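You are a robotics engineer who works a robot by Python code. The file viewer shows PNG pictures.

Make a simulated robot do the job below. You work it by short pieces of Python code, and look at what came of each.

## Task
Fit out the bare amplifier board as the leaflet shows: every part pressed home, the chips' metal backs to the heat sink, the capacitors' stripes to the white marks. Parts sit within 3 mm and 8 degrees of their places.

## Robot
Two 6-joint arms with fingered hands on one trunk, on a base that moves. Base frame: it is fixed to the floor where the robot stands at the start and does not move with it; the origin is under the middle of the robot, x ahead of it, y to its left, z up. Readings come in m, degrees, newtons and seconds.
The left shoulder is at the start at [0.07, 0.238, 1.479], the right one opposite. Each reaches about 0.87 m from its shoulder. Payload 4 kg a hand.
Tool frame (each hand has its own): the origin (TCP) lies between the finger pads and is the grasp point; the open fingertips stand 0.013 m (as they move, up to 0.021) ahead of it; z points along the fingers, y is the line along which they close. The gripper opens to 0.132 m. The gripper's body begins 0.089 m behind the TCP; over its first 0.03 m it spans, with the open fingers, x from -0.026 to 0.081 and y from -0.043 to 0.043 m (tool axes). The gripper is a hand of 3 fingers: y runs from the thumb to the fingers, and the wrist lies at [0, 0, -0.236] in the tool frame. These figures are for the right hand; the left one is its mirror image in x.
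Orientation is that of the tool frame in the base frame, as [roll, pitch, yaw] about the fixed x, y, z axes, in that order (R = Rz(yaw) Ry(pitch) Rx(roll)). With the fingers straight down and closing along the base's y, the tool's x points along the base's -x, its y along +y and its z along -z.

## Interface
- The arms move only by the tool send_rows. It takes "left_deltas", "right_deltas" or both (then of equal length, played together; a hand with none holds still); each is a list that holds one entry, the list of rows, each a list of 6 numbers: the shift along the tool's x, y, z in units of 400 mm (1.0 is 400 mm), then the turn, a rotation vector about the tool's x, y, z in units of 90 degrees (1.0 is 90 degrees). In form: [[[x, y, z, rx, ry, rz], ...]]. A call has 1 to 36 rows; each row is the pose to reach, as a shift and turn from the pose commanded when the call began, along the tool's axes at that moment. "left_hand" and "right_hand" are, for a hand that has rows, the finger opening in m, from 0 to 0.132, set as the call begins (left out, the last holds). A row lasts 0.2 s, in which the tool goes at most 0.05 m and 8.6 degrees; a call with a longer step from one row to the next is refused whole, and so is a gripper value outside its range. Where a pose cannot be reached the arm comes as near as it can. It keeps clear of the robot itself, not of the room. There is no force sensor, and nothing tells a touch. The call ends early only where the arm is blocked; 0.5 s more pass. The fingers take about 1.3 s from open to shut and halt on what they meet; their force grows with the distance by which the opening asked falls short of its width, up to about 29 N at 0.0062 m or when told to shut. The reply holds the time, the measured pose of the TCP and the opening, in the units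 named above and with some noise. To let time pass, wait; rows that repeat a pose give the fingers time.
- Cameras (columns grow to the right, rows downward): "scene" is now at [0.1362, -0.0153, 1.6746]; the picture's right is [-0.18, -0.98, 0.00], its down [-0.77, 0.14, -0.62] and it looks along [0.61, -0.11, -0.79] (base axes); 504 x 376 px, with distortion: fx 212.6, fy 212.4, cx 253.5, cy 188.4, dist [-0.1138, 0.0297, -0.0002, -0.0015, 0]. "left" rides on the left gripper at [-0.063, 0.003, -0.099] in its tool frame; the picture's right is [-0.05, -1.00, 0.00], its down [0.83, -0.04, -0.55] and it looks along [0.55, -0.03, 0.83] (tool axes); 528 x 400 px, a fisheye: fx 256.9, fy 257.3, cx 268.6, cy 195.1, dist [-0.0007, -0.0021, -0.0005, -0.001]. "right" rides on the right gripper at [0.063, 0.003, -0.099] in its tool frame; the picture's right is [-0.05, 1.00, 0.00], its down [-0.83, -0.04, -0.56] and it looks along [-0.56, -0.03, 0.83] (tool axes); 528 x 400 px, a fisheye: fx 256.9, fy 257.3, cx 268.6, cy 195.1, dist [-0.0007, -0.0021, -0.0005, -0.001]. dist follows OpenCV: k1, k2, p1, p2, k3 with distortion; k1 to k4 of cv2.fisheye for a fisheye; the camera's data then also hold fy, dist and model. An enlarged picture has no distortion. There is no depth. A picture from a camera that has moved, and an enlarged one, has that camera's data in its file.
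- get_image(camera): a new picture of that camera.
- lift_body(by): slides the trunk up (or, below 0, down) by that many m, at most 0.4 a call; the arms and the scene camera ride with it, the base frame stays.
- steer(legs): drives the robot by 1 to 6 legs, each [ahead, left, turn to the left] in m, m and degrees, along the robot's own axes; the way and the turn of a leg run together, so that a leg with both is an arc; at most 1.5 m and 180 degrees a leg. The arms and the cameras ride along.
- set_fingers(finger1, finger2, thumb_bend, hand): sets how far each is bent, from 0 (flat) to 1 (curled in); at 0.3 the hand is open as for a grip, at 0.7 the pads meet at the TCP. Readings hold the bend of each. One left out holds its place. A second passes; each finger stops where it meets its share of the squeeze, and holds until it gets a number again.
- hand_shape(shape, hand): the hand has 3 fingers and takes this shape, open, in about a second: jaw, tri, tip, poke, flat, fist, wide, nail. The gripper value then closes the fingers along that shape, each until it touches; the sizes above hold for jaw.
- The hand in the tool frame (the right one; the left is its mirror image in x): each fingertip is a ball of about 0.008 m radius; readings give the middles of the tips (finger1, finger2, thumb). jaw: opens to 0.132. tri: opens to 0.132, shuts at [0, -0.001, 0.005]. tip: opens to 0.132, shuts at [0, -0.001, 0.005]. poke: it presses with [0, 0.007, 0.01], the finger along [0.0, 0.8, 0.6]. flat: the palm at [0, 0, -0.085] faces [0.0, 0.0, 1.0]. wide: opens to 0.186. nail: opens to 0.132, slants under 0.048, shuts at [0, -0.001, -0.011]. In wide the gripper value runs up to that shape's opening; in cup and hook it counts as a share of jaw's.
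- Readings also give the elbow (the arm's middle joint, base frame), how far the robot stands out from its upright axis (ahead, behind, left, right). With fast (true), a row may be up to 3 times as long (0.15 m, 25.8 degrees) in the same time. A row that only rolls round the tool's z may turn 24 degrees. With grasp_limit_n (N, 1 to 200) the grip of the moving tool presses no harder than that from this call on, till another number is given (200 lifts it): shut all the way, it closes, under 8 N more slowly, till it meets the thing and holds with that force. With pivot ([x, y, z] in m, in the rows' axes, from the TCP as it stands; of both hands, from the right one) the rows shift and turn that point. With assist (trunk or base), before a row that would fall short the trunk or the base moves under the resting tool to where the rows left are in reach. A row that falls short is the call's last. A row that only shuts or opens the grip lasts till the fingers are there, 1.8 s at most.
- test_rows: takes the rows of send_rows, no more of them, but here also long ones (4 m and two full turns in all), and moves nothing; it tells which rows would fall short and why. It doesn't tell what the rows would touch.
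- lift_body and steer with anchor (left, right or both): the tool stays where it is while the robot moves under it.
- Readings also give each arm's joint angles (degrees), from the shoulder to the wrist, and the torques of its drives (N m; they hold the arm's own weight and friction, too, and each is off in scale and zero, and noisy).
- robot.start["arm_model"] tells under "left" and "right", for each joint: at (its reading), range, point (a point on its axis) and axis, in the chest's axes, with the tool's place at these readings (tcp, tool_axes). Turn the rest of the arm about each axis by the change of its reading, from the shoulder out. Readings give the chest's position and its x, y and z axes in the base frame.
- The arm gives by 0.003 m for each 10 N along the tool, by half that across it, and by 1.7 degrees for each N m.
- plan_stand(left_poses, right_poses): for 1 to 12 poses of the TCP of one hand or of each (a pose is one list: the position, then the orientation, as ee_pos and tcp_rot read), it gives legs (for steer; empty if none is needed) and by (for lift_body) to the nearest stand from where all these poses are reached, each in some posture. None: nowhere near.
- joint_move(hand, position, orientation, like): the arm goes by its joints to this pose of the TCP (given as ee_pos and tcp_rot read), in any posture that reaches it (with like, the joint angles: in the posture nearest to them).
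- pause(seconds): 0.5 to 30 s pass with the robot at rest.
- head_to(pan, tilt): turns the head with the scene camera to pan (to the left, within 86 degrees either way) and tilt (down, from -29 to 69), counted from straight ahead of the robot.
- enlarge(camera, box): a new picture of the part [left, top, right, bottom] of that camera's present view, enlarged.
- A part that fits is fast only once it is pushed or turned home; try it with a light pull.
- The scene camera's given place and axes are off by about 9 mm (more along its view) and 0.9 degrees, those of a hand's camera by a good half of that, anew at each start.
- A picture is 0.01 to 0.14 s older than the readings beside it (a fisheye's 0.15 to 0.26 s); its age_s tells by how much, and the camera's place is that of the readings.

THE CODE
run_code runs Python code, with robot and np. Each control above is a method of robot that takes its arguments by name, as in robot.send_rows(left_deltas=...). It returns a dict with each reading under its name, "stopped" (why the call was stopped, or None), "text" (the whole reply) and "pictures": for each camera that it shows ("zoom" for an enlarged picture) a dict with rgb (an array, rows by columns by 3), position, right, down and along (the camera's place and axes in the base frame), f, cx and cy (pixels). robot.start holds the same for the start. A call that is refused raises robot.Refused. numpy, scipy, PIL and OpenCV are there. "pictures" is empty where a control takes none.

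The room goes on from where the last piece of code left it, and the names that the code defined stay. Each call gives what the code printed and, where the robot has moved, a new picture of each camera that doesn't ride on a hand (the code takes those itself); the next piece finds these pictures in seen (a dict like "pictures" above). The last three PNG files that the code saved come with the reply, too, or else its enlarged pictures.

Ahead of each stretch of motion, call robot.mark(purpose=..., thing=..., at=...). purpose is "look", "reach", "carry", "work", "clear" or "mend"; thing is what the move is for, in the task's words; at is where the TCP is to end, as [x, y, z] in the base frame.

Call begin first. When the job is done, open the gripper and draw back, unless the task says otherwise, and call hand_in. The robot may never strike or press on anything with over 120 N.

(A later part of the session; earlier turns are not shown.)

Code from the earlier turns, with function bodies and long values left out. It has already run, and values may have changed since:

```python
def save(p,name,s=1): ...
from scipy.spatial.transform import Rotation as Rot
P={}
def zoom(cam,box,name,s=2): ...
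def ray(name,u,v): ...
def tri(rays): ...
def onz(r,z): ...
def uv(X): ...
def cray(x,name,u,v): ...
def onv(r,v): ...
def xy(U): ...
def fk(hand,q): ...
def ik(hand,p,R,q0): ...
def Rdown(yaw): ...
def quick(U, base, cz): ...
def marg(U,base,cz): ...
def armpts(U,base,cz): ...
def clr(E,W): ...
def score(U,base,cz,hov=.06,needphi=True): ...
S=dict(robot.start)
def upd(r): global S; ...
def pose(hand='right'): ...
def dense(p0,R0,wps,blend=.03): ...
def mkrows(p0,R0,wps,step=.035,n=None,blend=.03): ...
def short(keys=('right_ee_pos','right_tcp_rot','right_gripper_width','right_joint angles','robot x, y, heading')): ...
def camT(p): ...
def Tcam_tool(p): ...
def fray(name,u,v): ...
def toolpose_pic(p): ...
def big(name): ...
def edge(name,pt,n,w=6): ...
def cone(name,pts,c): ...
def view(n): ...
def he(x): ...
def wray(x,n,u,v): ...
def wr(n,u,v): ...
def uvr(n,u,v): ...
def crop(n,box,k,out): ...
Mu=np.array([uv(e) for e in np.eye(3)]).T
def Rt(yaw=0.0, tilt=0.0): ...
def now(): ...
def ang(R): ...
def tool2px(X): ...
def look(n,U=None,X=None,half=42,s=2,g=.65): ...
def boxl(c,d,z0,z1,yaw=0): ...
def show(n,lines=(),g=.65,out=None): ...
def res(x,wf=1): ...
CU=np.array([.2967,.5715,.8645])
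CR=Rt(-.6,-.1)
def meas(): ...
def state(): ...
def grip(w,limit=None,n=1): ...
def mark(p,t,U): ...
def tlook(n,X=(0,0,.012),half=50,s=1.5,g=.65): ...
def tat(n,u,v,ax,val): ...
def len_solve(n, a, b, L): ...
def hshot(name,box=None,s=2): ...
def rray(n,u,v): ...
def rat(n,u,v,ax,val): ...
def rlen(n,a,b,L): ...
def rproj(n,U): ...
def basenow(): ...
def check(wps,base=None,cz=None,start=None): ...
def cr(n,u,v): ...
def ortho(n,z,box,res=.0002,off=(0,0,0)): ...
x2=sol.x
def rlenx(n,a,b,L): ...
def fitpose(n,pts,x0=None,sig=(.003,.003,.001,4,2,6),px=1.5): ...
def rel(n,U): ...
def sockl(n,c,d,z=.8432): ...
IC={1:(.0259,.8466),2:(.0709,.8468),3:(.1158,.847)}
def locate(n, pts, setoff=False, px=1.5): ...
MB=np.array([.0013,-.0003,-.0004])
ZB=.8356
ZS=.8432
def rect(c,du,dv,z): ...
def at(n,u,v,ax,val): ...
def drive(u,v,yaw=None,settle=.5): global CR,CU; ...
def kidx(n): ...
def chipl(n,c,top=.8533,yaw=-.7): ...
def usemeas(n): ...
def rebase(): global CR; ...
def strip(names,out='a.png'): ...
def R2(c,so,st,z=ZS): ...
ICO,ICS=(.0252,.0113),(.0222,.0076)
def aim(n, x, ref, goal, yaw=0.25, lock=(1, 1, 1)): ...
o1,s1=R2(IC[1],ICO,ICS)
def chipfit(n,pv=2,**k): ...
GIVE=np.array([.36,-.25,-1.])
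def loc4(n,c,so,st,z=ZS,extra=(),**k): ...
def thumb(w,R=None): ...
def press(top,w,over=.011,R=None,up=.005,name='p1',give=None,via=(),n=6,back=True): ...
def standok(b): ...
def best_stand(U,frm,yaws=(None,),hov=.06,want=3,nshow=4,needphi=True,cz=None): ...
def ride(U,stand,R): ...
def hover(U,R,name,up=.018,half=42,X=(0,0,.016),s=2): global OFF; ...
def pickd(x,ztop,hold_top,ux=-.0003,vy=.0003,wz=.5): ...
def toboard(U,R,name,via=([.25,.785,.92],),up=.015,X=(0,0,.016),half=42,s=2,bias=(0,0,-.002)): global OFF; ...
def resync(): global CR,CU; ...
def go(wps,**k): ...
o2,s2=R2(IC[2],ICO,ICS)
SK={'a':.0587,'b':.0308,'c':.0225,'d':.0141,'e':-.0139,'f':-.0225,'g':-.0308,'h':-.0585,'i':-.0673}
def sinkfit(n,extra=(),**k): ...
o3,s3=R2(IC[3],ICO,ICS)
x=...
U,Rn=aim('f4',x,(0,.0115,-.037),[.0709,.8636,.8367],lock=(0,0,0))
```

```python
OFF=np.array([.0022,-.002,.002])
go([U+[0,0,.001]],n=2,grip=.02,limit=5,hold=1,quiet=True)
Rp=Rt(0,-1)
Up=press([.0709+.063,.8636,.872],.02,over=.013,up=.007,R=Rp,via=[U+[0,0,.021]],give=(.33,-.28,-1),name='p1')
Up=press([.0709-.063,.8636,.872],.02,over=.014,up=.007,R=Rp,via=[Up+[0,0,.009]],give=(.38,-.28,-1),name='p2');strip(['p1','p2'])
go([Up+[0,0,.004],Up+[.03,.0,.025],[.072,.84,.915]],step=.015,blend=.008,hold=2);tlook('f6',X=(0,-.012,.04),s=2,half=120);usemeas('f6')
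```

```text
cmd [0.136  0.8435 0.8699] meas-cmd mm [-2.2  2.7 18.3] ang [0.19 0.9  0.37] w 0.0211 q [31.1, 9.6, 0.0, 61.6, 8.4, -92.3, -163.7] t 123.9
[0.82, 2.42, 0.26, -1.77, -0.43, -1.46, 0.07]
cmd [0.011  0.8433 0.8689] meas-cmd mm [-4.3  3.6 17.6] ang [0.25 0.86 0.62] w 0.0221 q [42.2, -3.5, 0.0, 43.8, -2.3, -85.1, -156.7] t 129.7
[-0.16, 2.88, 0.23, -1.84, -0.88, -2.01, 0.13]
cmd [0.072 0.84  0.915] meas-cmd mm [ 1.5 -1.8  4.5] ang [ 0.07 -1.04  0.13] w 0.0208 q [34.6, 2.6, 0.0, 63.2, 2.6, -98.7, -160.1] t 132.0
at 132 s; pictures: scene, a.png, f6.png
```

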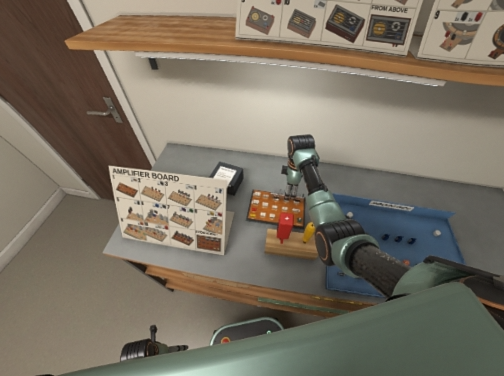

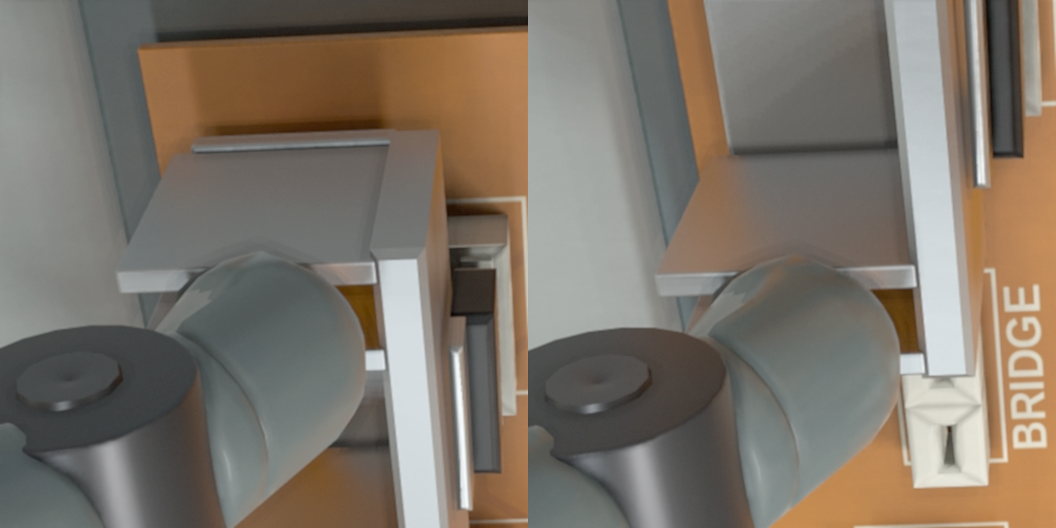

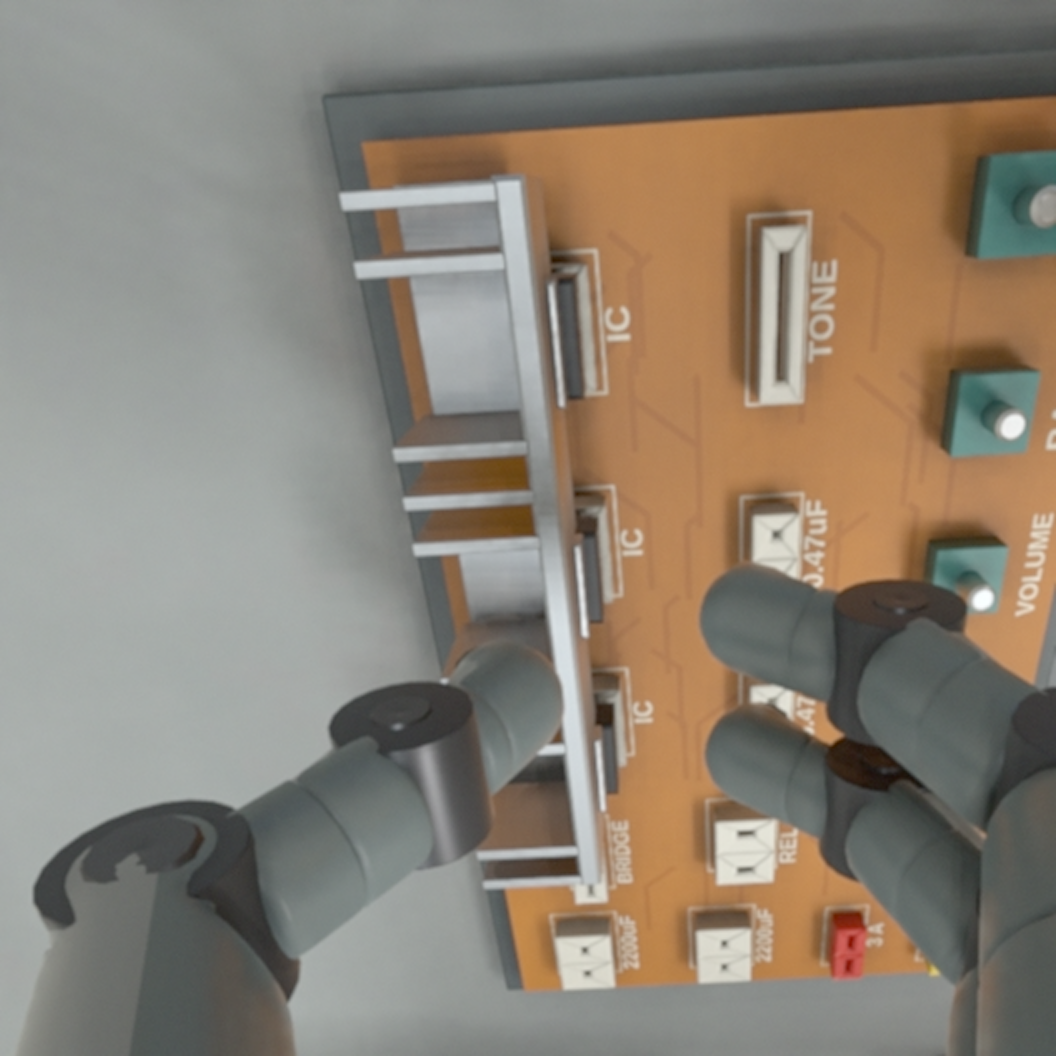

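```python
T=locate('f6',[((.1474,.8822,ZB),(362,143)),((-.076,.8812,ZB),(524,989)),(o3['nf'],(596,251)),(o3['ff'],(607,393)),(o2['nf'],(613,487)),(o2['ff'],(621,597)),(o1['nf'],(627,670)),((.0605,.762,.8526),(982,597)),((.0966,.7621,.8528),(1010,425)),((.0735,.8058,.843),(776,536)),((-.0611,.8173,.843),(724,966)),((-.0614,.8592,.843),(587,973)),((-.0513,.8592,.843),(585,950))])
x=sinkfit('f6',jt=(341,202),jr=(497,192),at=(356,270),ar=(504,261),bt=(394,455),br=(526,448),ct=(404,504),cr=(532,497),dt=(413,550),dr=(539,543),hr=(578,853),ht=(479,857),it=(484,885),ir=(581,881),extra=[((-.0687,-.0025,0),(598,881)),((.0687,-.0025,0),(523,177)),((.0318,.0241,-.031),(434,416))]);print(x[:3]+T)
def bz(n,u,v,z=ZS): return (rat(n,u,v,'z',z-P[n]['T'][2])+P[n]['T'])[:2]
for k,ps in {'TONE':[(763,227),(808,224),(804,403),(760,405)],'RL':[(715,820),(774,818),(774,884),(717,885)],'C1':[(556,936),(612,934),(615,987),(563,989)],'C2':[(696,930),(751,928),(750,980),(699,982)],'A3':[(835,929),(865,928),(862,976),(832,977)]}.items():
    q=np.array([bz('f6',*p) for p in ps]);print(k,q.mean(0),np.ptp(q,axis=0))
crop('h2b',(440,60,680,330),4,'a.png');crop('r1',(660,640,1056,840),3,'b.png')
```

```text
f6 TCP in board frame [0.0748 0.8377 0.9191] minus reading [-0.  -0.1 -0.1] minus cmd [ 2.8 -2.3  4.1] rms 1.0
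f6 pos mm [ -3.49  13.84 -44.41] rot u,v,z [0.23 0.27 0.3 ] rms 1.71
[0.0713 0.8516 0.8746]
TONE [0.116  0.8059] [0.0309 0.0091]
RL [-0.0163  0.8114] [0.0239 0.0167]
C1 [-0.0562  0.859 ] [0.023  0.0169]
C2 [-0.0561  0.8173] [0.0224 0.0164]
A3 [-0.0575  0.7795] [0.0207 0.0098]
at 132 s; pictures: a.png, b.png
```

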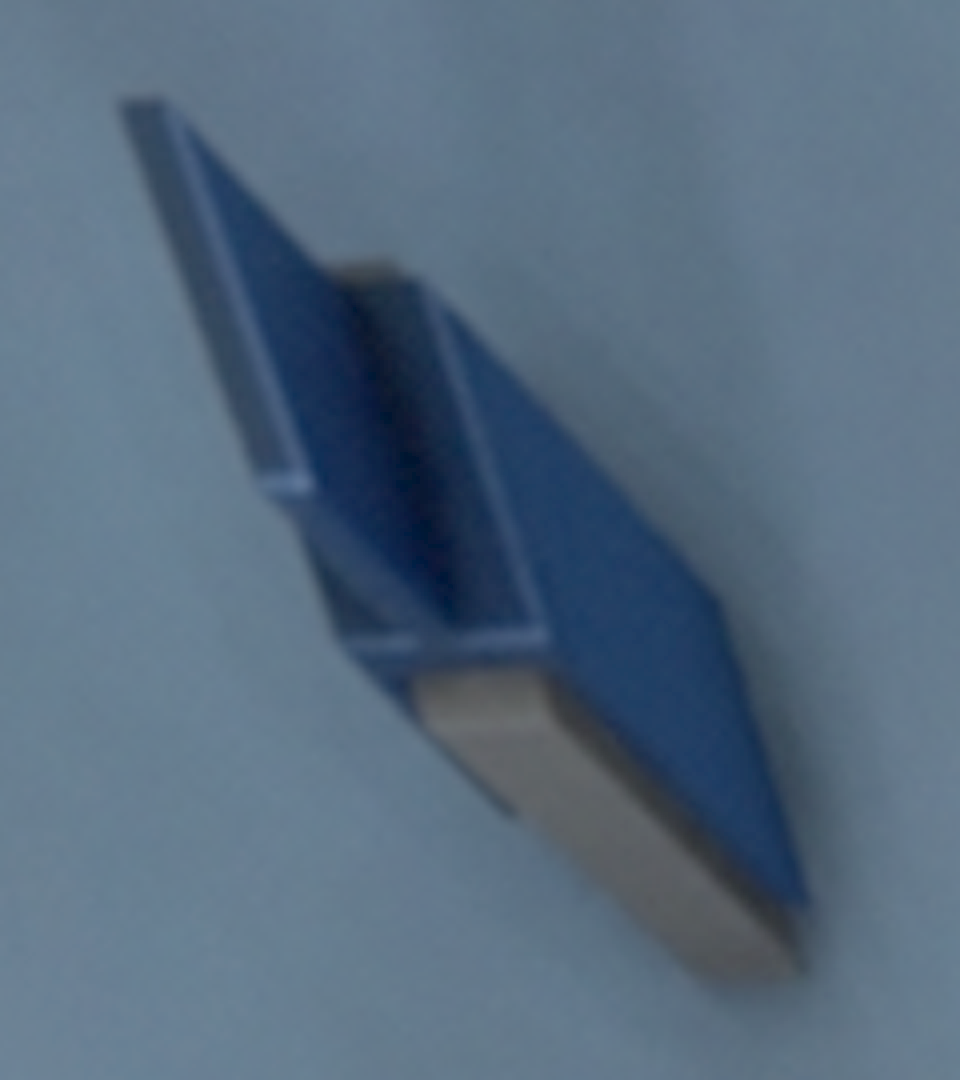

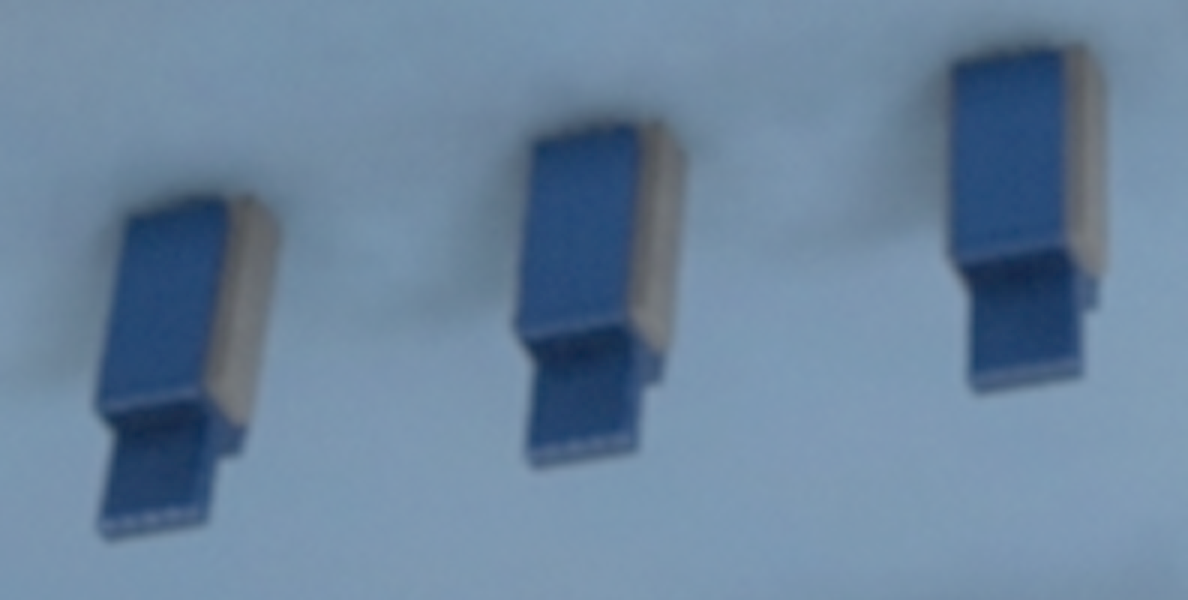

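```python
T=locate('p1',[((.1474,.8822,ZB),(139,47)),(o3['nf'],(524,200)),(s3['nf'],(509,216)),(s3['ff'],(516,414)),(o2['nf'],(527,521))][:4])
for nm,p in[('plate top',(418,259)),('plate bot',(440,133)),('foot bot',(300,133)),('foot top',(300,146)),('fin bot',(175,155)),('chip tab',(450,345))]:print(nm,rat('p1',*p,'u',(.140 if nm!='chip tab' else .1258)-T[0])+T)
print('tray: plate',at('h4b',85,317,'u',.4242),'foot',at('h4b',135,378,'v',.7375),at('h4b',152,382,'v',.7375))
c=lambda x,y:(660+(x+.5)/3-.5,640+(y+.5)/3-.5);h=lambda x,y:(440+(x+.5)/4-.5,60+(y+.5)/4-.5)
cl={'tabTL':((1083,372),(312,488)),'tabTR':((972,388),(168,100)),'bodyTL':((1064,243),(550,640)),'bodyTR':((951,257),(420,280)),'legBL':((1060,48),(810,905)),'legBR':((953,64),(720,600)),'backTL':((1098,305),(340,645))}
for k,(a,b) in cl.items():
    X,e=tri([wray(x2,'r1',*c(*a)),wray(x2,'h2b',*h(*b))]);print(k,uv(X),e)
print('back leg bottom',at('h2b',*h(515,820),'u',.4765),'holder',at('h2b',*h(430,730),'u',.4745),at('h2b',*h(552,722),'u',.4745),at('h2b',*h(710,980),'u',.4745))
```

```text
p1 TCP in board frame [0.1351 0.8459 0.8871] minus reading [ 0.  -0.  -0.7] minus cmd [-0.9  2.4 17.2] rms 7.6
plate top [0.14   0.8503 0.8756]
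plate bot [0.14   0.8497 0.846 ]
foot bot [0.14   0.8646 0.8446]
foot top [0.14   0.8641 0.8482]
fin bot [0.14   0.8769 0.8494]
chip tab [0.1258 0.8488 0.8658]
tray: plate [0.4242 0.73   0.835 ] foot [0.4194 0.7375 0.8272] [0.4197 0.7375 0.8245]
tabTL [0.4773 0.7404 0.8649] [0.0002, 0.0002]
tabTR [0.4909 0.7411 0.8641] [0.0002, 0.0002]
bodyTL [0.4779 0.7355 0.852 ] [0.0001, 0.0001]
bodyTR [0.4924 0.737  0.8502] [0.0002, 0.0002]
legBL [0.4786 0.7362 0.8266] [0.0001, 0.0001]
legBR [0.4924 0.7359 0.8262] [0.0002, 0.0002]
backTL [0.4789 0.7513 0.8507] [0.0003, 0.0003]
back leg bottom [0.4765 0.7491 0.8409] holder [0.4745 0.7459 0.8528] [0.4745 0.737  0.8527] [0.4745 0.745  0.8288]
at 132 s; pictures: none, as the robot has not moved
```

```python
def pair_stand(A,B,hovA=.05,hovB=.035,nshow=4):
    out=[];cz=S['chest position'][2];b0=basenow()
    for yy in(b0[2],12,16,25,30):
        for u in np.arange(-.1,.33,.015):
            for v in np.arange(.15,.24,.0075):
                b=np.array([u,v,yy])
                if standok(b):out.append((round(min(score(A,b,cz,hovA),score(B,b,cz,hovB)),1),b))
    out.sort(key=lambda t:-t[0])
    for s,b in out[:nshow]:print(s,b,quick(A,b[:3],cz).round(1) if s>-90 else '',quick(B,b,cz).round(1) if s>-90 else '')
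pair_stand([.485,.743,.851],[.116,.849,.876])
best_stand([.539,.742,.851],basenow(),want=5,nshow=2);best_stand([.593,.742,.851],basenow(),want=5,nshow=2)
```

```text
2.9 [ 0.17    0.1875 25.    ] [-7.5 47.4 83.6 74.7  1.2 16.1] [44.8 -0.6 37.3 76.9  1.2 25.6]
2.5 [ 0.185   0.1875 25.    ] [-6.4 45.3 84.6 76.2  1.2 17.3] [47.6 -1.9 32.2 74.5  1.2 26.8]
2.4 [ 0.155  0.195 21.1  ] [-2.5 42.9 81.9 77.8  1.2 11.9] [45.9 -3.7 35.1 75.8  1.2 24.4]
2.4 [ 0.155  0.18  25.   ] [-6.6 48.4 80.6 73.8  1.2 13.6] [45.   1.  37.  76.7  1.2 24.2]
0.203 5.3 [ 0.25   0.195 21.1  ] [-0.4 37.4 84.9 81.3  1.1 14.7]
0.218 6.1 [ 0.265  0.195 21.1  ] [ 0.4 35.2 85.6 82.5  1.1 15.5]
0.295 3.8 [ 0.28   0.195 21.1  ] [-1.8 40.7 83.4 79.2  1.1 13.3]
0.336 2.7 [ 0.265  0.195 21.1  ] [-2.6 42.7 82.3 77.9  1.2 12.2]
at 132 s; pictures: none, as the robot has not moved
```

```python
kA=np.array([.4848,.7432])
mark('reach','first clip',[*kA,.851])
drive(.167,.185,24.5)
def reach(U,R,name,via=(),up=.02,w=None,half=45,X=(0,0,.012),s=2,bias=(0,0,0)):
    global OFF
    rebase();OFF=meas()[0]+MB-CU+np.array(bias);t=np.array(U)-OFF
    W=[(np.array(v_)-OFF,R) for v_ in via]+[(t+[0,0,up],R),(t,R)];check(W);go(W,blend=.04,hold=3,grip=w);tlook(name,X=X,s=s,half=half);usemeas(name)
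reach([*kA,.868],Rt(-.7,-3),'g1',via=[[.40,.77,.91]],w=.03,X=(0,0,.016),half=48)
```

```text
base [ 0.1653  0.1849 24.5   ] cmd [0.1521 0.8349 0.915 ] meas-cmd mm [ 1.7 -2.5  4.2] ang [ 3.44 -1.13 -0.21] w 0.0208 q [34.7, 2.5, 0.0, 63.1, 2.2, -98.8, -160.1] t 133.8
q1,q2,q4,q6,ez,phi min [-7.19  2.28 59.06 76.53  1.11 15.92] max [36.19 50.96 88.47 95.6   1.19 23.17] forearm clr 0.104 hand clr 0.087
cmd [0.4818 0.746  0.8642] meas-cmd mm [ 1.3 -3.9  7.3] ang [-0.76 -2.93 -0.19] w 0.03 q [-6.4, 49.5, 0.0, 85.1, 50.8, -83.3, -158.7] t 137.3
at 137 s; pictures: scene, g1.png
```

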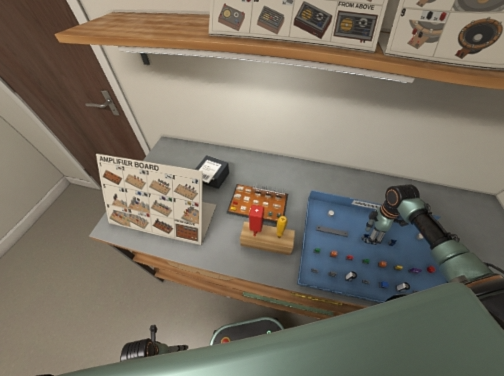

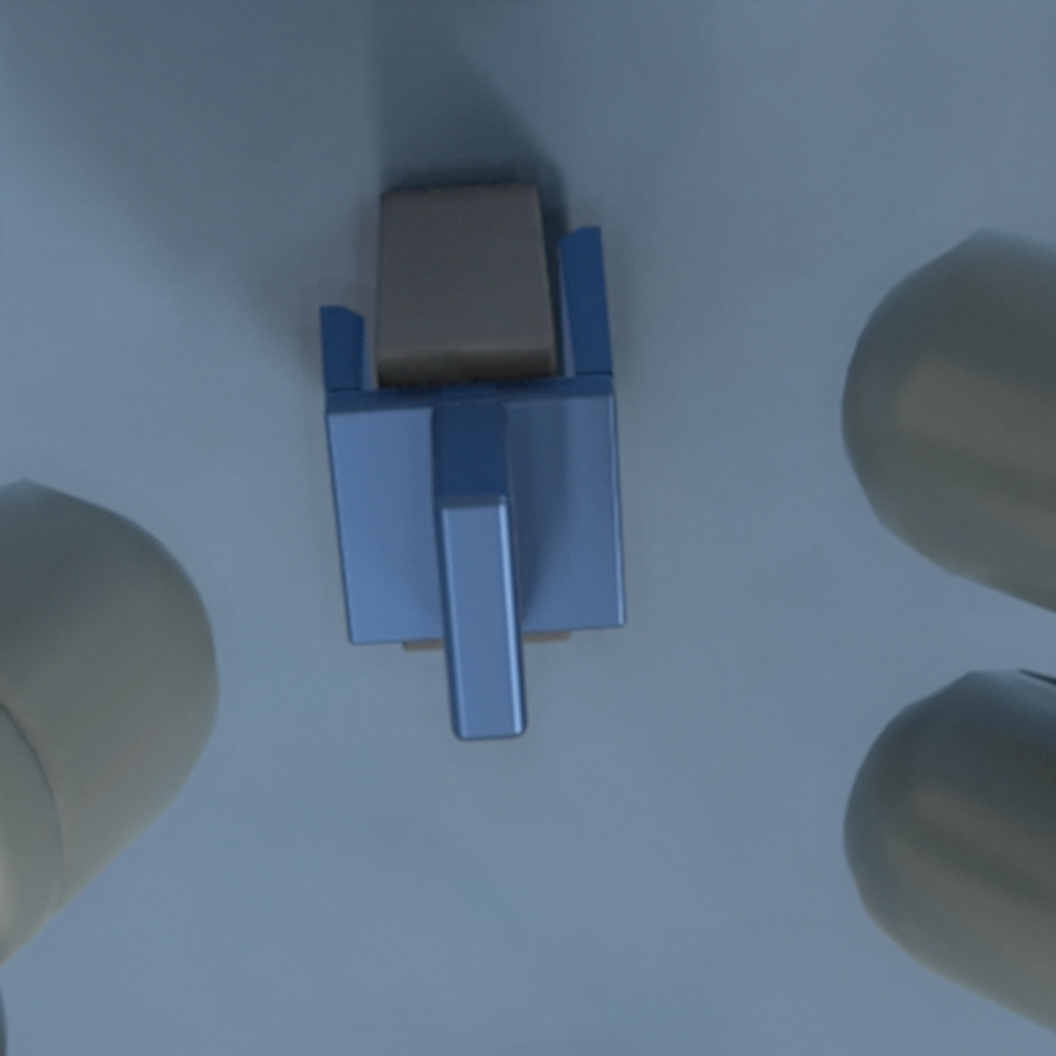

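```python
m=meas()[0]+MB;print(m)
B=[rat('g1',*p,'z',.8512-m[2])+m for p in[(327,411),(613,393),(625,626),(350,643)]];print(np.array(B))
u0=B[0][0]
for nm,p in[('tab top b',(438,502)),('tab top f',(510,498)),('tab base b',(433,406)),('body under',(326,392)),('back leg in',(363,317)),('back leg bot',(321,307)),('back tip',(342,306)),('front leg in',(559,240)),('front leg bot',(600,227)),('front tip',(582,228)),('back in top',(361,389)),('front in top',(575,377))]:print(nm,rat('g1',*p,'u',u0-m[0])+m)
print('tab far',rat('g1',490,740,'u',B[3][0]-m[0])+m)
print('holder',[rat('g1',*p,'z',z-m[2])+m for p,z in[((381,192),.8245),((537,184),.8245),((376,358),.849),((556,348),.849),((404,650),.849)]])
```

```text
[0.4844 0.7418 0.8711]
[[0.4911 0.7509 0.8512]
 [0.4908 0.7361 0.8512]
 [0.4772 0.7362 0.8512]
 [0.4775 0.7512 0.8512]]
tab top b [0.4911 0.7453 0.8632]
tab top f [0.4911 0.7418 0.8633]
tab base b [0.4911 0.7454 0.8516]
body under [0.4911 0.7511 0.8487]
back leg in [0.4911 0.7493 0.8385]
back leg bot [0.4911 0.7517 0.8365]
back tip [0.4911 0.7505 0.8366]
front leg in [0.4911 0.7379 0.8288]
front leg bot [0.4911 0.7354 0.8272]
front tip [0.4911 0.7365 0.8271]
back in top [0.4911 0.7492 0.8487]
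front in top [0.4911 0.738  0.8493]
tab far [0.4775 0.7439 0.8628]
holder [array([0.4933, 0.7482, 0.8245]), array([0.493 , 0.7389, 0.8245]), array([0.4928, 0.7482, 0.849 ]), array([0.4926, 0.7389, 0.849 ]), array([0.4756, 0.7485, 0.849 ])]
at 137 s; pictures: none, as the robot has not moved
```

```python
KM={'nb':(.0069,.0075,0),'nf':(.0069,-.0075,0),'ff':(-.0069,-.0075,0),'fb':(-.0069,.0075,0),'tnb':(.0069,.0018,.012),'tnf':(.0069,-.0018,.012),'tf':(-.0069,0,.012),'bl':(.0069,.0075,-.0146),'fl':(.0069,-.0075,-.024)}
def mfit(M,n,z0=0,sig=(.01,.01,.01,10,2,10),**k): return fitpose(n,[(M[a],b) for a,b in k.items()],[0,0,z0,0,0,0],sig)
x=mfit(KM,'g1',-.02,nb=(327,411),nf=(613,393),ff=(625,626),fb=(350,643),tnb=(438,502),tnf=(510,498),tf=(490,740),bl=(321,307),fl=(600,227))
d=pickd(x,.8512,-.0005,ux=0.,vy=.0004)
def take(d,R,limit,half=45,X=(0,0,.008)):
    go([(CU+d*[1,1,.4],R),(CU+d,R)],step=.007,blend=.004,hold=2);tlook('d2',X=X,s=1,half=half)
    grip(0,limit=limit);tlook('d3',X=X,s=1,half=half);strip(['d2','d3'])
take(d,Rt(x[5],-3),5)
```

```text
g1 pos mm [ -0.29   1.85 -20.06] rot u,v,z [-0.29 -0.09 -0.75] rms 4.199999999999999
part at [0.4841 0.7436 0.851 ] move [-0.0003  0.0014 -0.0195]
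cmd [0.4815 0.7474 0.8447] meas-cmd mm [ 2.7 -2.9  4.6] ang [-0.76 -2.96 -0.16] w 0.03 q [-4.4, 46.0, 0.0, 80.7, 47.6, -82.1, -161.7] t 138.7
cmd [0.4815 0.7474 0.8447] meas-cmd mm [ 3.  -2.6  5. ] ang [-0.75 -2.93 -0.17] w 0.0095 q [-4.4, 46.1, 0.0, 80.7, 47.6, -82.1, -161.7] t 140.0
tips [[0.0117, 0.0134, 0.0046], [-0.0123, 0.0153, 0.0052], [-0.0002, -0.0142, 0.0046]] [0.66, 0.66, 0.68]
at 140 s; pictures: scene, a.png
```

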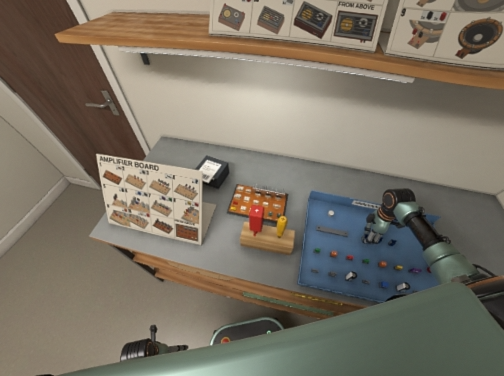

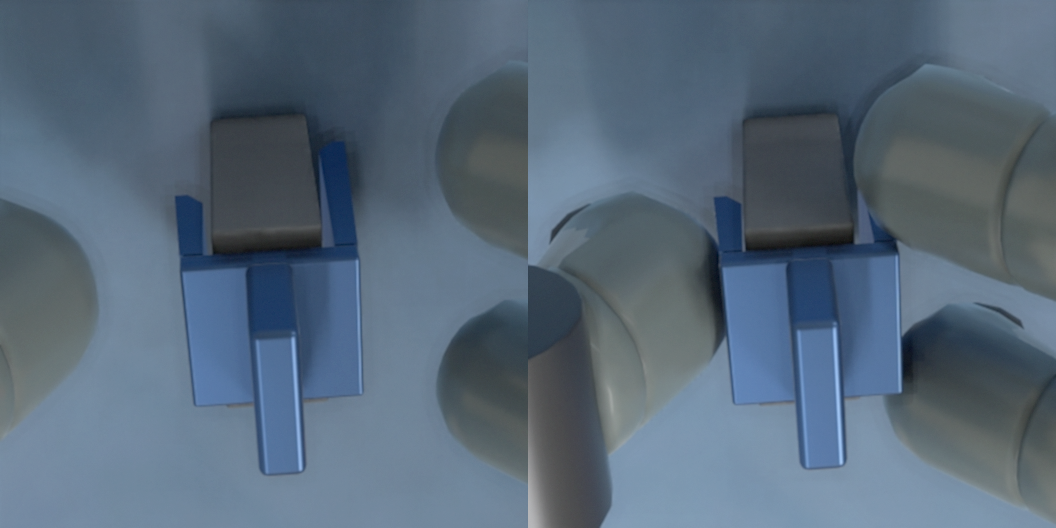

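```python
mark('carry','first clip',[.116,.8493,.877])
go([CU+[0,0,.032]],step=.008,hold=1);tlook('g2',X=(0,0,.008),s=1.5,half=45);usemeas('g2');print(S['right_fingertips'])
```

```text
cmd [0.4815 0.7474 0.8767] meas-cmd mm [ 2.4 -1.6  6.4] ang [-0.82 -2.98 -0.2 ] w 0.0083 q [-6.2, 50.9, 0.0, 86.1, 52.1, -84.2, -158.0] t 142.8
[[0.0115, 0.0126, 0.0053], [-0.0123, 0.0153, 0.0052], [0.0, -0.0126, 0.0054]]
at 143 s; pictures: scene, g2.png
```

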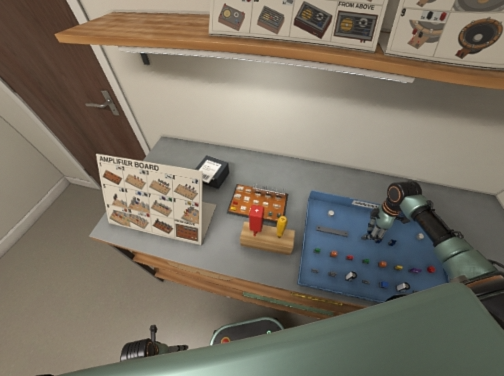

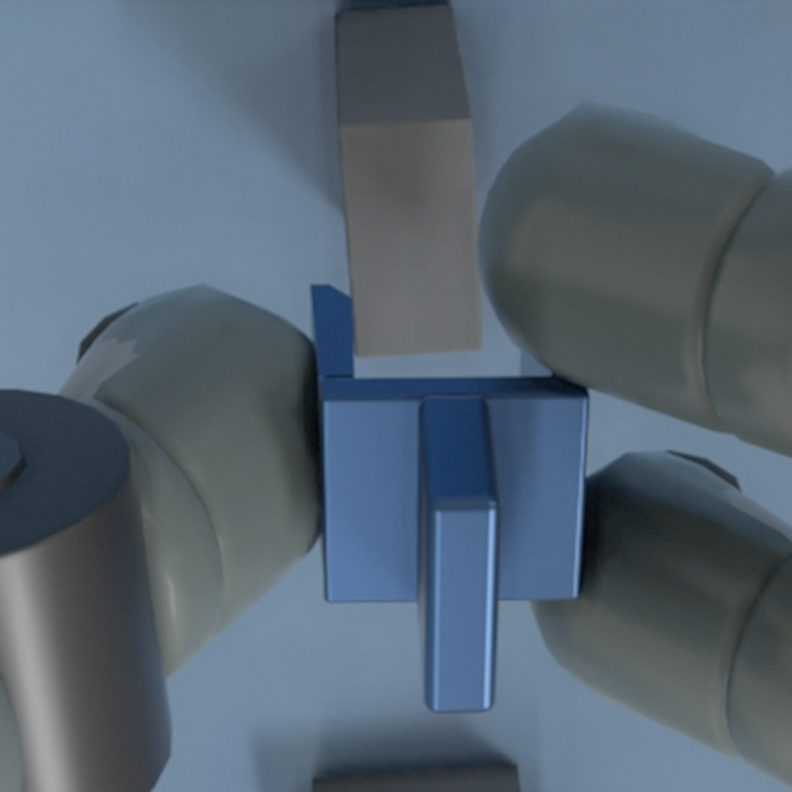

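```python
x=mfit(KM,'g2',0,nb=(323,399),nf=(588,395),ff=(579,599),fb=(326,602),tnb=(428,503),tnf=(496,502),tf=(460,712),bl=(311,286))
def upright(x,lock=(1,0,1),yaw=.25):
    Rp=Rot.from_rotvec(np.radians(x[3:]*np.array([1,lock[1],1])));D=Rot.from_rotvec((Rot.from_euler('z',yaw,degrees=True)*Rp.inv()).as_rotvec()*np.array(lock));return Mu.T@D.as_matrix()@Mu@CR,D.apply(x[:3])
Rn,b=upright(x);print(ang(Rn),b)
OFF=np.array([.0028,-.0023,.0041]);t=np.array([.116,.8493+.0008,.8766+.024])-b-OFF
W=[([.44,.76,.905],Rt(0,-3)),([.2,.84,.912],Rn),(t+[0,0,.006],Rn),t];check(W)
go(W,blend=.04,hold=3,limit=3);tlook('g3',X=(0,0,.016),s=2,half=55);usemeas('g3');print(S['right_fingertips'])
```

```text
g2 pos mm [-1.87 -3.03  0.66] rot u,v,z [-0.22 -0.19 -3.73] rms 3.21
[ 3.2303 -2.7777 -0.1222] [-0.0017 -0.0032  0.0006]
q1,q2,q4,q6,ez,phi min [-6.39 -0.49 37.79 77.6   1.12 17.21] max [46.55 49.72 89.78 94.89  1.19 24.93] forearm clr 0.107 hand clr 0.101
cmd [0.1149 0.8556 0.8959] meas-cmd mm [ 2.1 -3.1  3.4] ang [ 3.18 -2.86 -0.33] w 0.0071 q [45.7, -0.1, 0.0, 40.4, 0.7, -88.7, -158.7] t 146.8
[[0.0116, 0.014, 0.005], [-0.0124, 0.015, 0.0064], [0.0, -0.0126, 0.0054]]
at 147 s; pictures: scene, g3.png
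```

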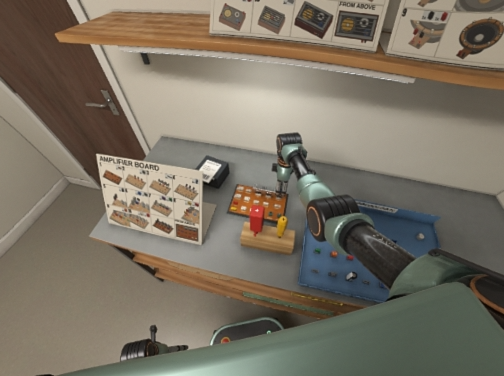

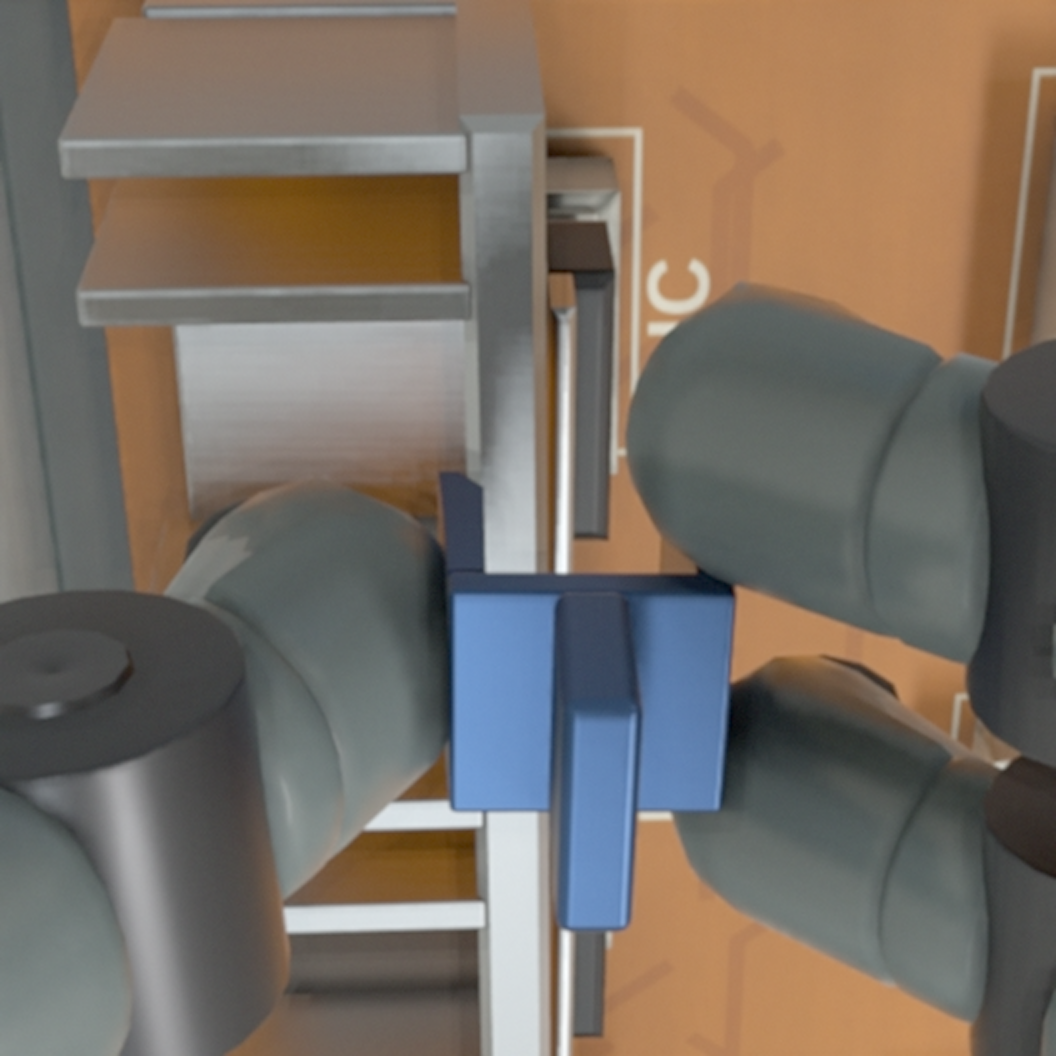

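```python
SO=np.array([.0711,.8516,.8746])
def sk(a): return tuple(SO+Rot.from_euler('z',.28,degrees=True).apply([SK[a[0]],.0255 if a[1]=='t' else .0025,0]))
def sloc(n,extra=(),**k): return locate(n,[(sk(a),b) for a,b in k.items()]+list(extra))
T=sloc('g3',jt=(63,158),jr=(466,153),at=(80,308),ar=(469,302),br=(482,814),cr=(483,916),extra=[(o3['nf'],(638,131))])
x=mfit(KM,'g3',0,nb=(452,594),nf=(733,592),ff=(720,810),fb=(452,810),tnb=(565,713),tnf=(637,713),tf=(595,929),bl=(440,473))
print('chip front',rat('g3',612,270,'z',.8575-T[2])+T,'plate front',rat('g3',537,420,'z',.8746-T[2])+T)
U,Rn=aim('g3',x,(0,0,-.015),[.1159,.8495,.8766-.015],lock=(1,0,1));print(U,ang(Rn),U-CU)
go([(U+[0,.0006,.017],Rn),U+[0,.0006,.011]],n=5,blend=.002,hold=1);tlook('g4',X=(0,0,.012),s=1.5,half=50);print(S['right_joint torques'])
```

```text
g3 TCP in board frame [0.1133 0.8524 0.8843] minus reading [ -4.9   0.2 -14.6] minus cmd [ -1.6  -3.2 -11.6] rms 23.6
g3 pos mm [-1.85 -3.29 -0.5 ] rot u,v,z [ 0.   -1.48 -0.43] rms 3.24
chip front [0.1267 0.8462 0.8575] plate front [0.1243 0.8514 0.8746]
[0.1189 0.856  0.8887] [ 3.9133 -2.783  -0.1386] [ 0.004   0.0005 -0.0072]
cmd [0.1189 0.8566 0.8997] meas-cmd mm [ 1.9 -0.8  3.6] ang [ 3.67 -2.89 -0.42] w 0.0071 q [45.8, 0.3, 0.0, 41.0, 1.0, -89.5, -159.5] t 148.7
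[12.95, 0.12, 0.2, 5.71, 0.08, -0.16, 0.04]
at 149 s; pictures: scene, g4.png
```

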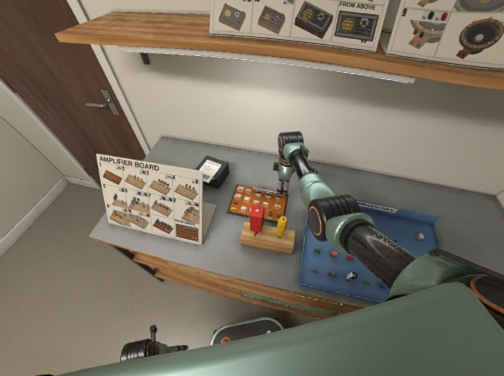

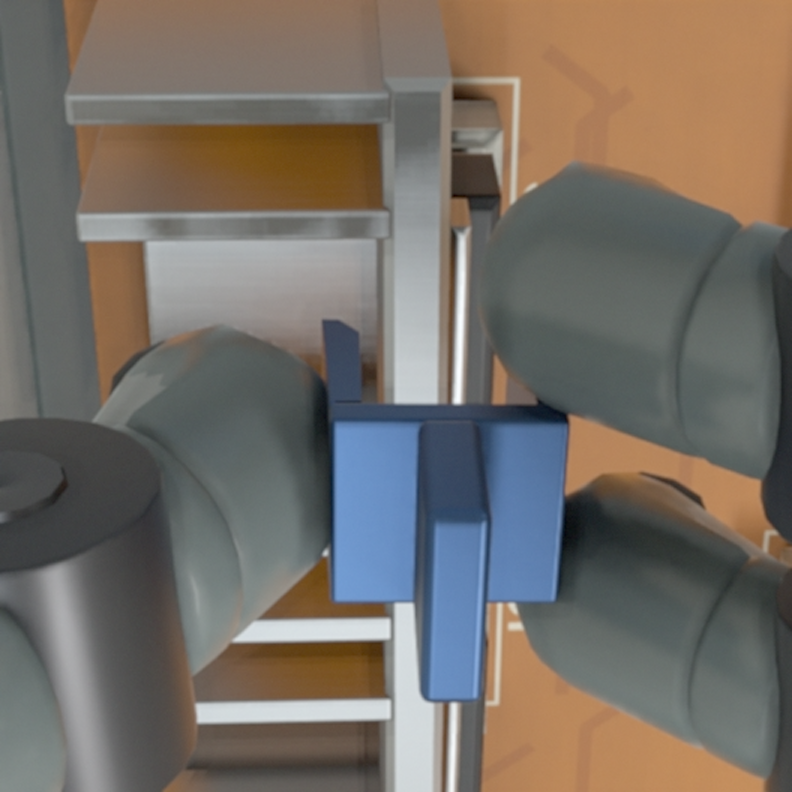

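```python
_loc=locate
def locate(n,pts,lim=6,**k):
    T=_loc(n,pts,**k);M=np.array([a for a,b in pts],float);I=np.array([b for a,b in pts],float);e=np.sqrt(((rproj(n,M-T)-I)**2).mean())
    assert e<lim,('bad fit',(rproj(n,M-T)-I).round(0));return T
T=sloc('g4',jt=(68,110),jr=(389,107),at=(79,227),ar=(389,224),cr=(391,628),dr=(391,709),extra=[(o3['nf'],(517,80))])
x=mfit(KM,'g4',0,nb=(333,422),nf=(568,421),ff=(557,602),fb=(332,602),tnb=(426,519),tnf=(488,519),tf=(451,701),bl=(322,321))
print('chip front',rat('g4',499,196,'z',.8575-T[2])+T,'plate front',rat('g4',447,320,'z',.8746-T[2])+T)
U,Rn=aim('g4',x,(0,0,-.015),[.1159,.8495,.8766-.015],lock=(1,0,1));print(U,ang(Rn),U-CU)
assert np.abs((U-CU)[:2]).max()<.006
go([U+[0,.0006,.02],U+[0,.0006,.010]],n=5,blend=.002,hold=1);tlook('g5',X=(0,0,.012),s=1.5,half=50);print(S['right_joint torques'])
```

```text
g4 TCP in board frame [0.1221 0.8549 0.9019] minus reading [ 0.1 -0.7 -0.9] minus cmd [ 3.2 -1.7  2.3] rms 0.6
g4 pos mm [-1.64 -3.3  -0.06] rot u,v,z [-0.07 -1.13 -0.07] rms 2.925
chip front [0.1254 0.8447 0.8575] plate front [0.1219 0.8499 0.8746]
[0.114  0.8545 0.8744] [ 4.2329 -2.7198 -0.1485] [-0.0049 -0.0021 -0.0253]
cmd [0.114  0.8551 0.8844] meas-cmd mm [-0.1 -2.7  3.9] ang [ 3.68 -2.88 -0.35] w 0.0071 q [47.0, -0.3, 0.0, 36.0, 0.5, -85.7, -159.0] t 150.1
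[13.24, -0.25, 0.24, 5.5, -0.01, -0.09, 0.07]
at 150 s; pictures: scene, g5.png
```

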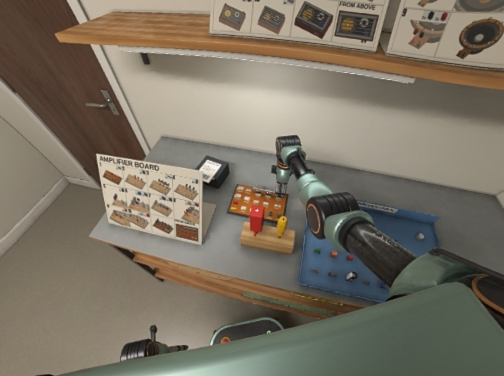

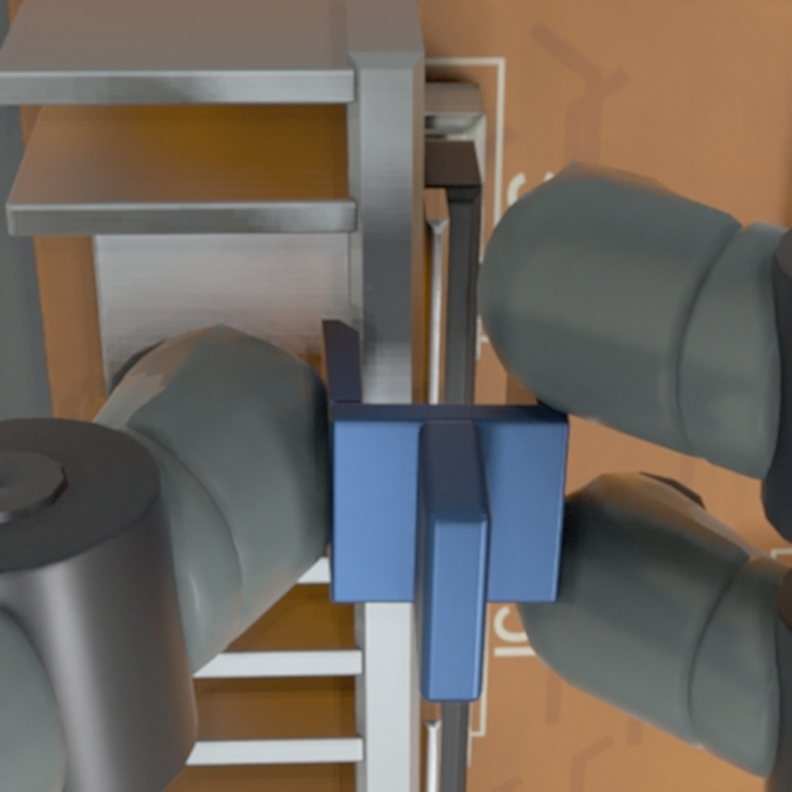

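```python
T=sloc('g5',jr=(353,85),at=(8,221),ar=(355,216),cr=(361,662),dr=(362,750),extra=[(o3['nf'],(502,62))])
x=mfit(KM,'g5',0,nb=(333,422),nf=(568,421),ff=(557,602),fb=(332,602),tnb=(426,519),tnf=(488,519),tf=(451,701),bl=(322,321))
U,Rn=aim('g5',x,(0,0,-.015),[.1159,.8493,.8766-.015],lock=(0,0,0));print(U,U-CU)
assert np.abs((U-CU)[:2]).max()<.004
mark('work','first clip',U)
go([U+[0,0,.006],U,U+GIVE*.002],n=6,blend=.001,hold=1);tlook('g6',X=(0,0,.012),s=1.5,half=50);print(S['right_joint torques'],S['right_fingertips'])
```

```text
g5 TCP in board frame [0.1161 0.8521 0.8879] minus reading [ 0.9 -0.  -0. ] minus cmd [ 2.1 -3.   3.5] rms 1.1
g5 pos mm [-1.64 -3.3  -0.06] rot u,v,z [-0.05 -1.06 -0.06] rms 2.925
[0.1152 0.8556 0.8731] [ 0.0012  0.0005 -0.0112]
cmd [0.1159 0.8551 0.8711] meas-cmd mm [ 1.7 -2.   5.5] ang [ 3.64 -2.85 -0.33] w 0.0071 q [47.7, 0.0, 0.0, 32.5, 0.8, -82.9, -159.3] t 151.6
[12.31, 0.85, 0.24, 5.03, 0.01, -0.21, 0.04] [[0.0121, 0.0131, 0.0047], [-0.0124, 0.015, 0.0064], [0.0, -0.0126, 0.0054]]
at 152 s; pictures: scene, g6.png
```

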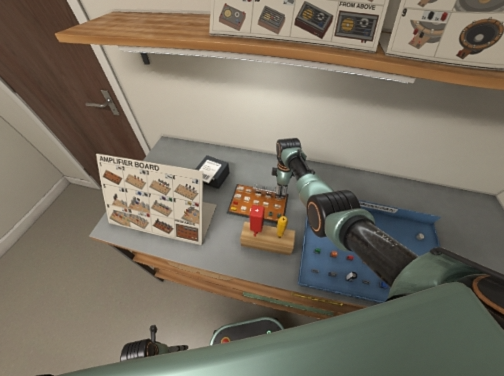

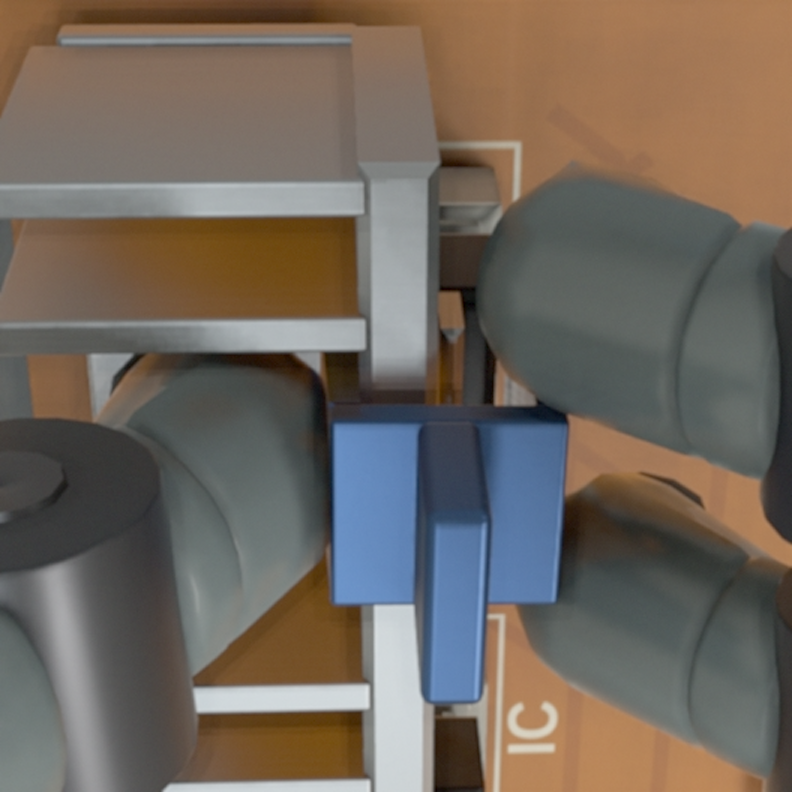

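```python
T=sloc('g6',jr=(363,198),ar=(365,334),cr=(369,695),extra=[(o3['nf'],(519,146)),(o2['nf'],(502,617))])
x=mfit(KM,'g6',0,nb=(333,423),nf=(568,422),ff=(557,603),fb=(332,604),tnb=(426,520),tnf=(488,520),tf=(451,702));print(x[:3]+T)
```

```text
g6 TCP in board frame [0.124  0.8531 0.8889] minus reading [ 5.2  0.2 12.7] minus cmd [ 8.1 -2.1 17.8] rms 18.4
Traceback (most recent call last):
  File "code91", line 2, in <module>
    T=sloc('g6',jr=(363,198),ar=(365,334),cr=(369,695),extra=[(o3['nf'],(519,146)),(o2['nf'],(502,617))])
  File "code88", line 4, in sloc
    def sloc(n,extra=(),**k): return locate(n,[(sk(a),b) for a,b in k.items()]+list(extra))
                                     ~~~~~~^^^^^^^^^^^^^^^^^^^^^^^^^^^^^^^^^^^^^^^^^^^^^^^^
  File "code89", line 5, in locate
    assert e<lim,('bad fit',(rproj(n,M-T)-I).round(0));return T
           ^^^^^
AssertionError: ('bad fit', array([[  6.,   1.],
       [  5., -14.],
       [  4.,  43.],
       [-10.,   1.],
       [ -8., -33.]]))
at 152 s; pictures: none, as the robot has not moved
```

```python
T=sloc('g6',jr=(363,198),ar=(365,334),br=(369,695),extra=[(o3['nf'],(519,146)),(o2['nf'],(502,617))])
x=mfit(KM,'g6',0,nb=(333,423),nf=(568,422),ff=(557,603),fb=(332,604),tnb=(426,520),tnf=(488,520),tf=(451,702));print(x[:3]+T)
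```

```text
g6 TCP in board frame [0.1192 0.8525 0.8759] minus reading [ 0.3 -0.3 -0.3] minus cmd [ 3.3 -2.6  4.8] rms 2.0
g6 pos mm [-2.15 -3.51 -0.71] rot u,v,z [-1.23 -0.74 -0.19] rms 1.875
[0.117  0.849  0.8752]
at 152 s; pictures: none, as the robot has not moved
```

```python
OFF=np.array([.0028,-.0025,.0038])
Uc=CU+[-.0018,.0005,.001]
go([Uc],n=2,hold=0,quiet=True);go([Uc+[0,0,.001]],n=1,grip=.026,hold=2,quiet=True)
Up=press([.1158,.8491,.888],.026,over=.010,up=.006,R=Rt(1,-2),via=[Uc+[0,0,.032]],give=(.4,-.25,-1))
go([Up+[0,0,.003],Up+[.002,.018,.009]],step=.008,blend=.003,hold=1);tlook('g7',X=(0,0,.035),s=1.5,half=50);usemeas('g7')
```

```text
cmd [0.1174 0.8278 0.8875] meas-cmd mm [-2.7  1.3 14. ] ang [ 1.03 -0.92  0.19] w 0.0263 q [37.6, -1.4, 0.0, 54.9, -0.5, -93.2, -155.9] t 157.6
[3.65, 1.48, 0.18, 0.88, -0.52, -1.48, 0.12]
cmd [0.1154 0.8483 0.9065] meas-cmd mm [ 1.8 -1.7  3.6] ang [ 0.96 -2.31 -0.22] w 0.0257 q [42.4, -0.4, 0.0, 48.3, 0.5, -92.8, -156.3] t 159.3
at 159 s; pictures: scene, p1.png, g7.png
```

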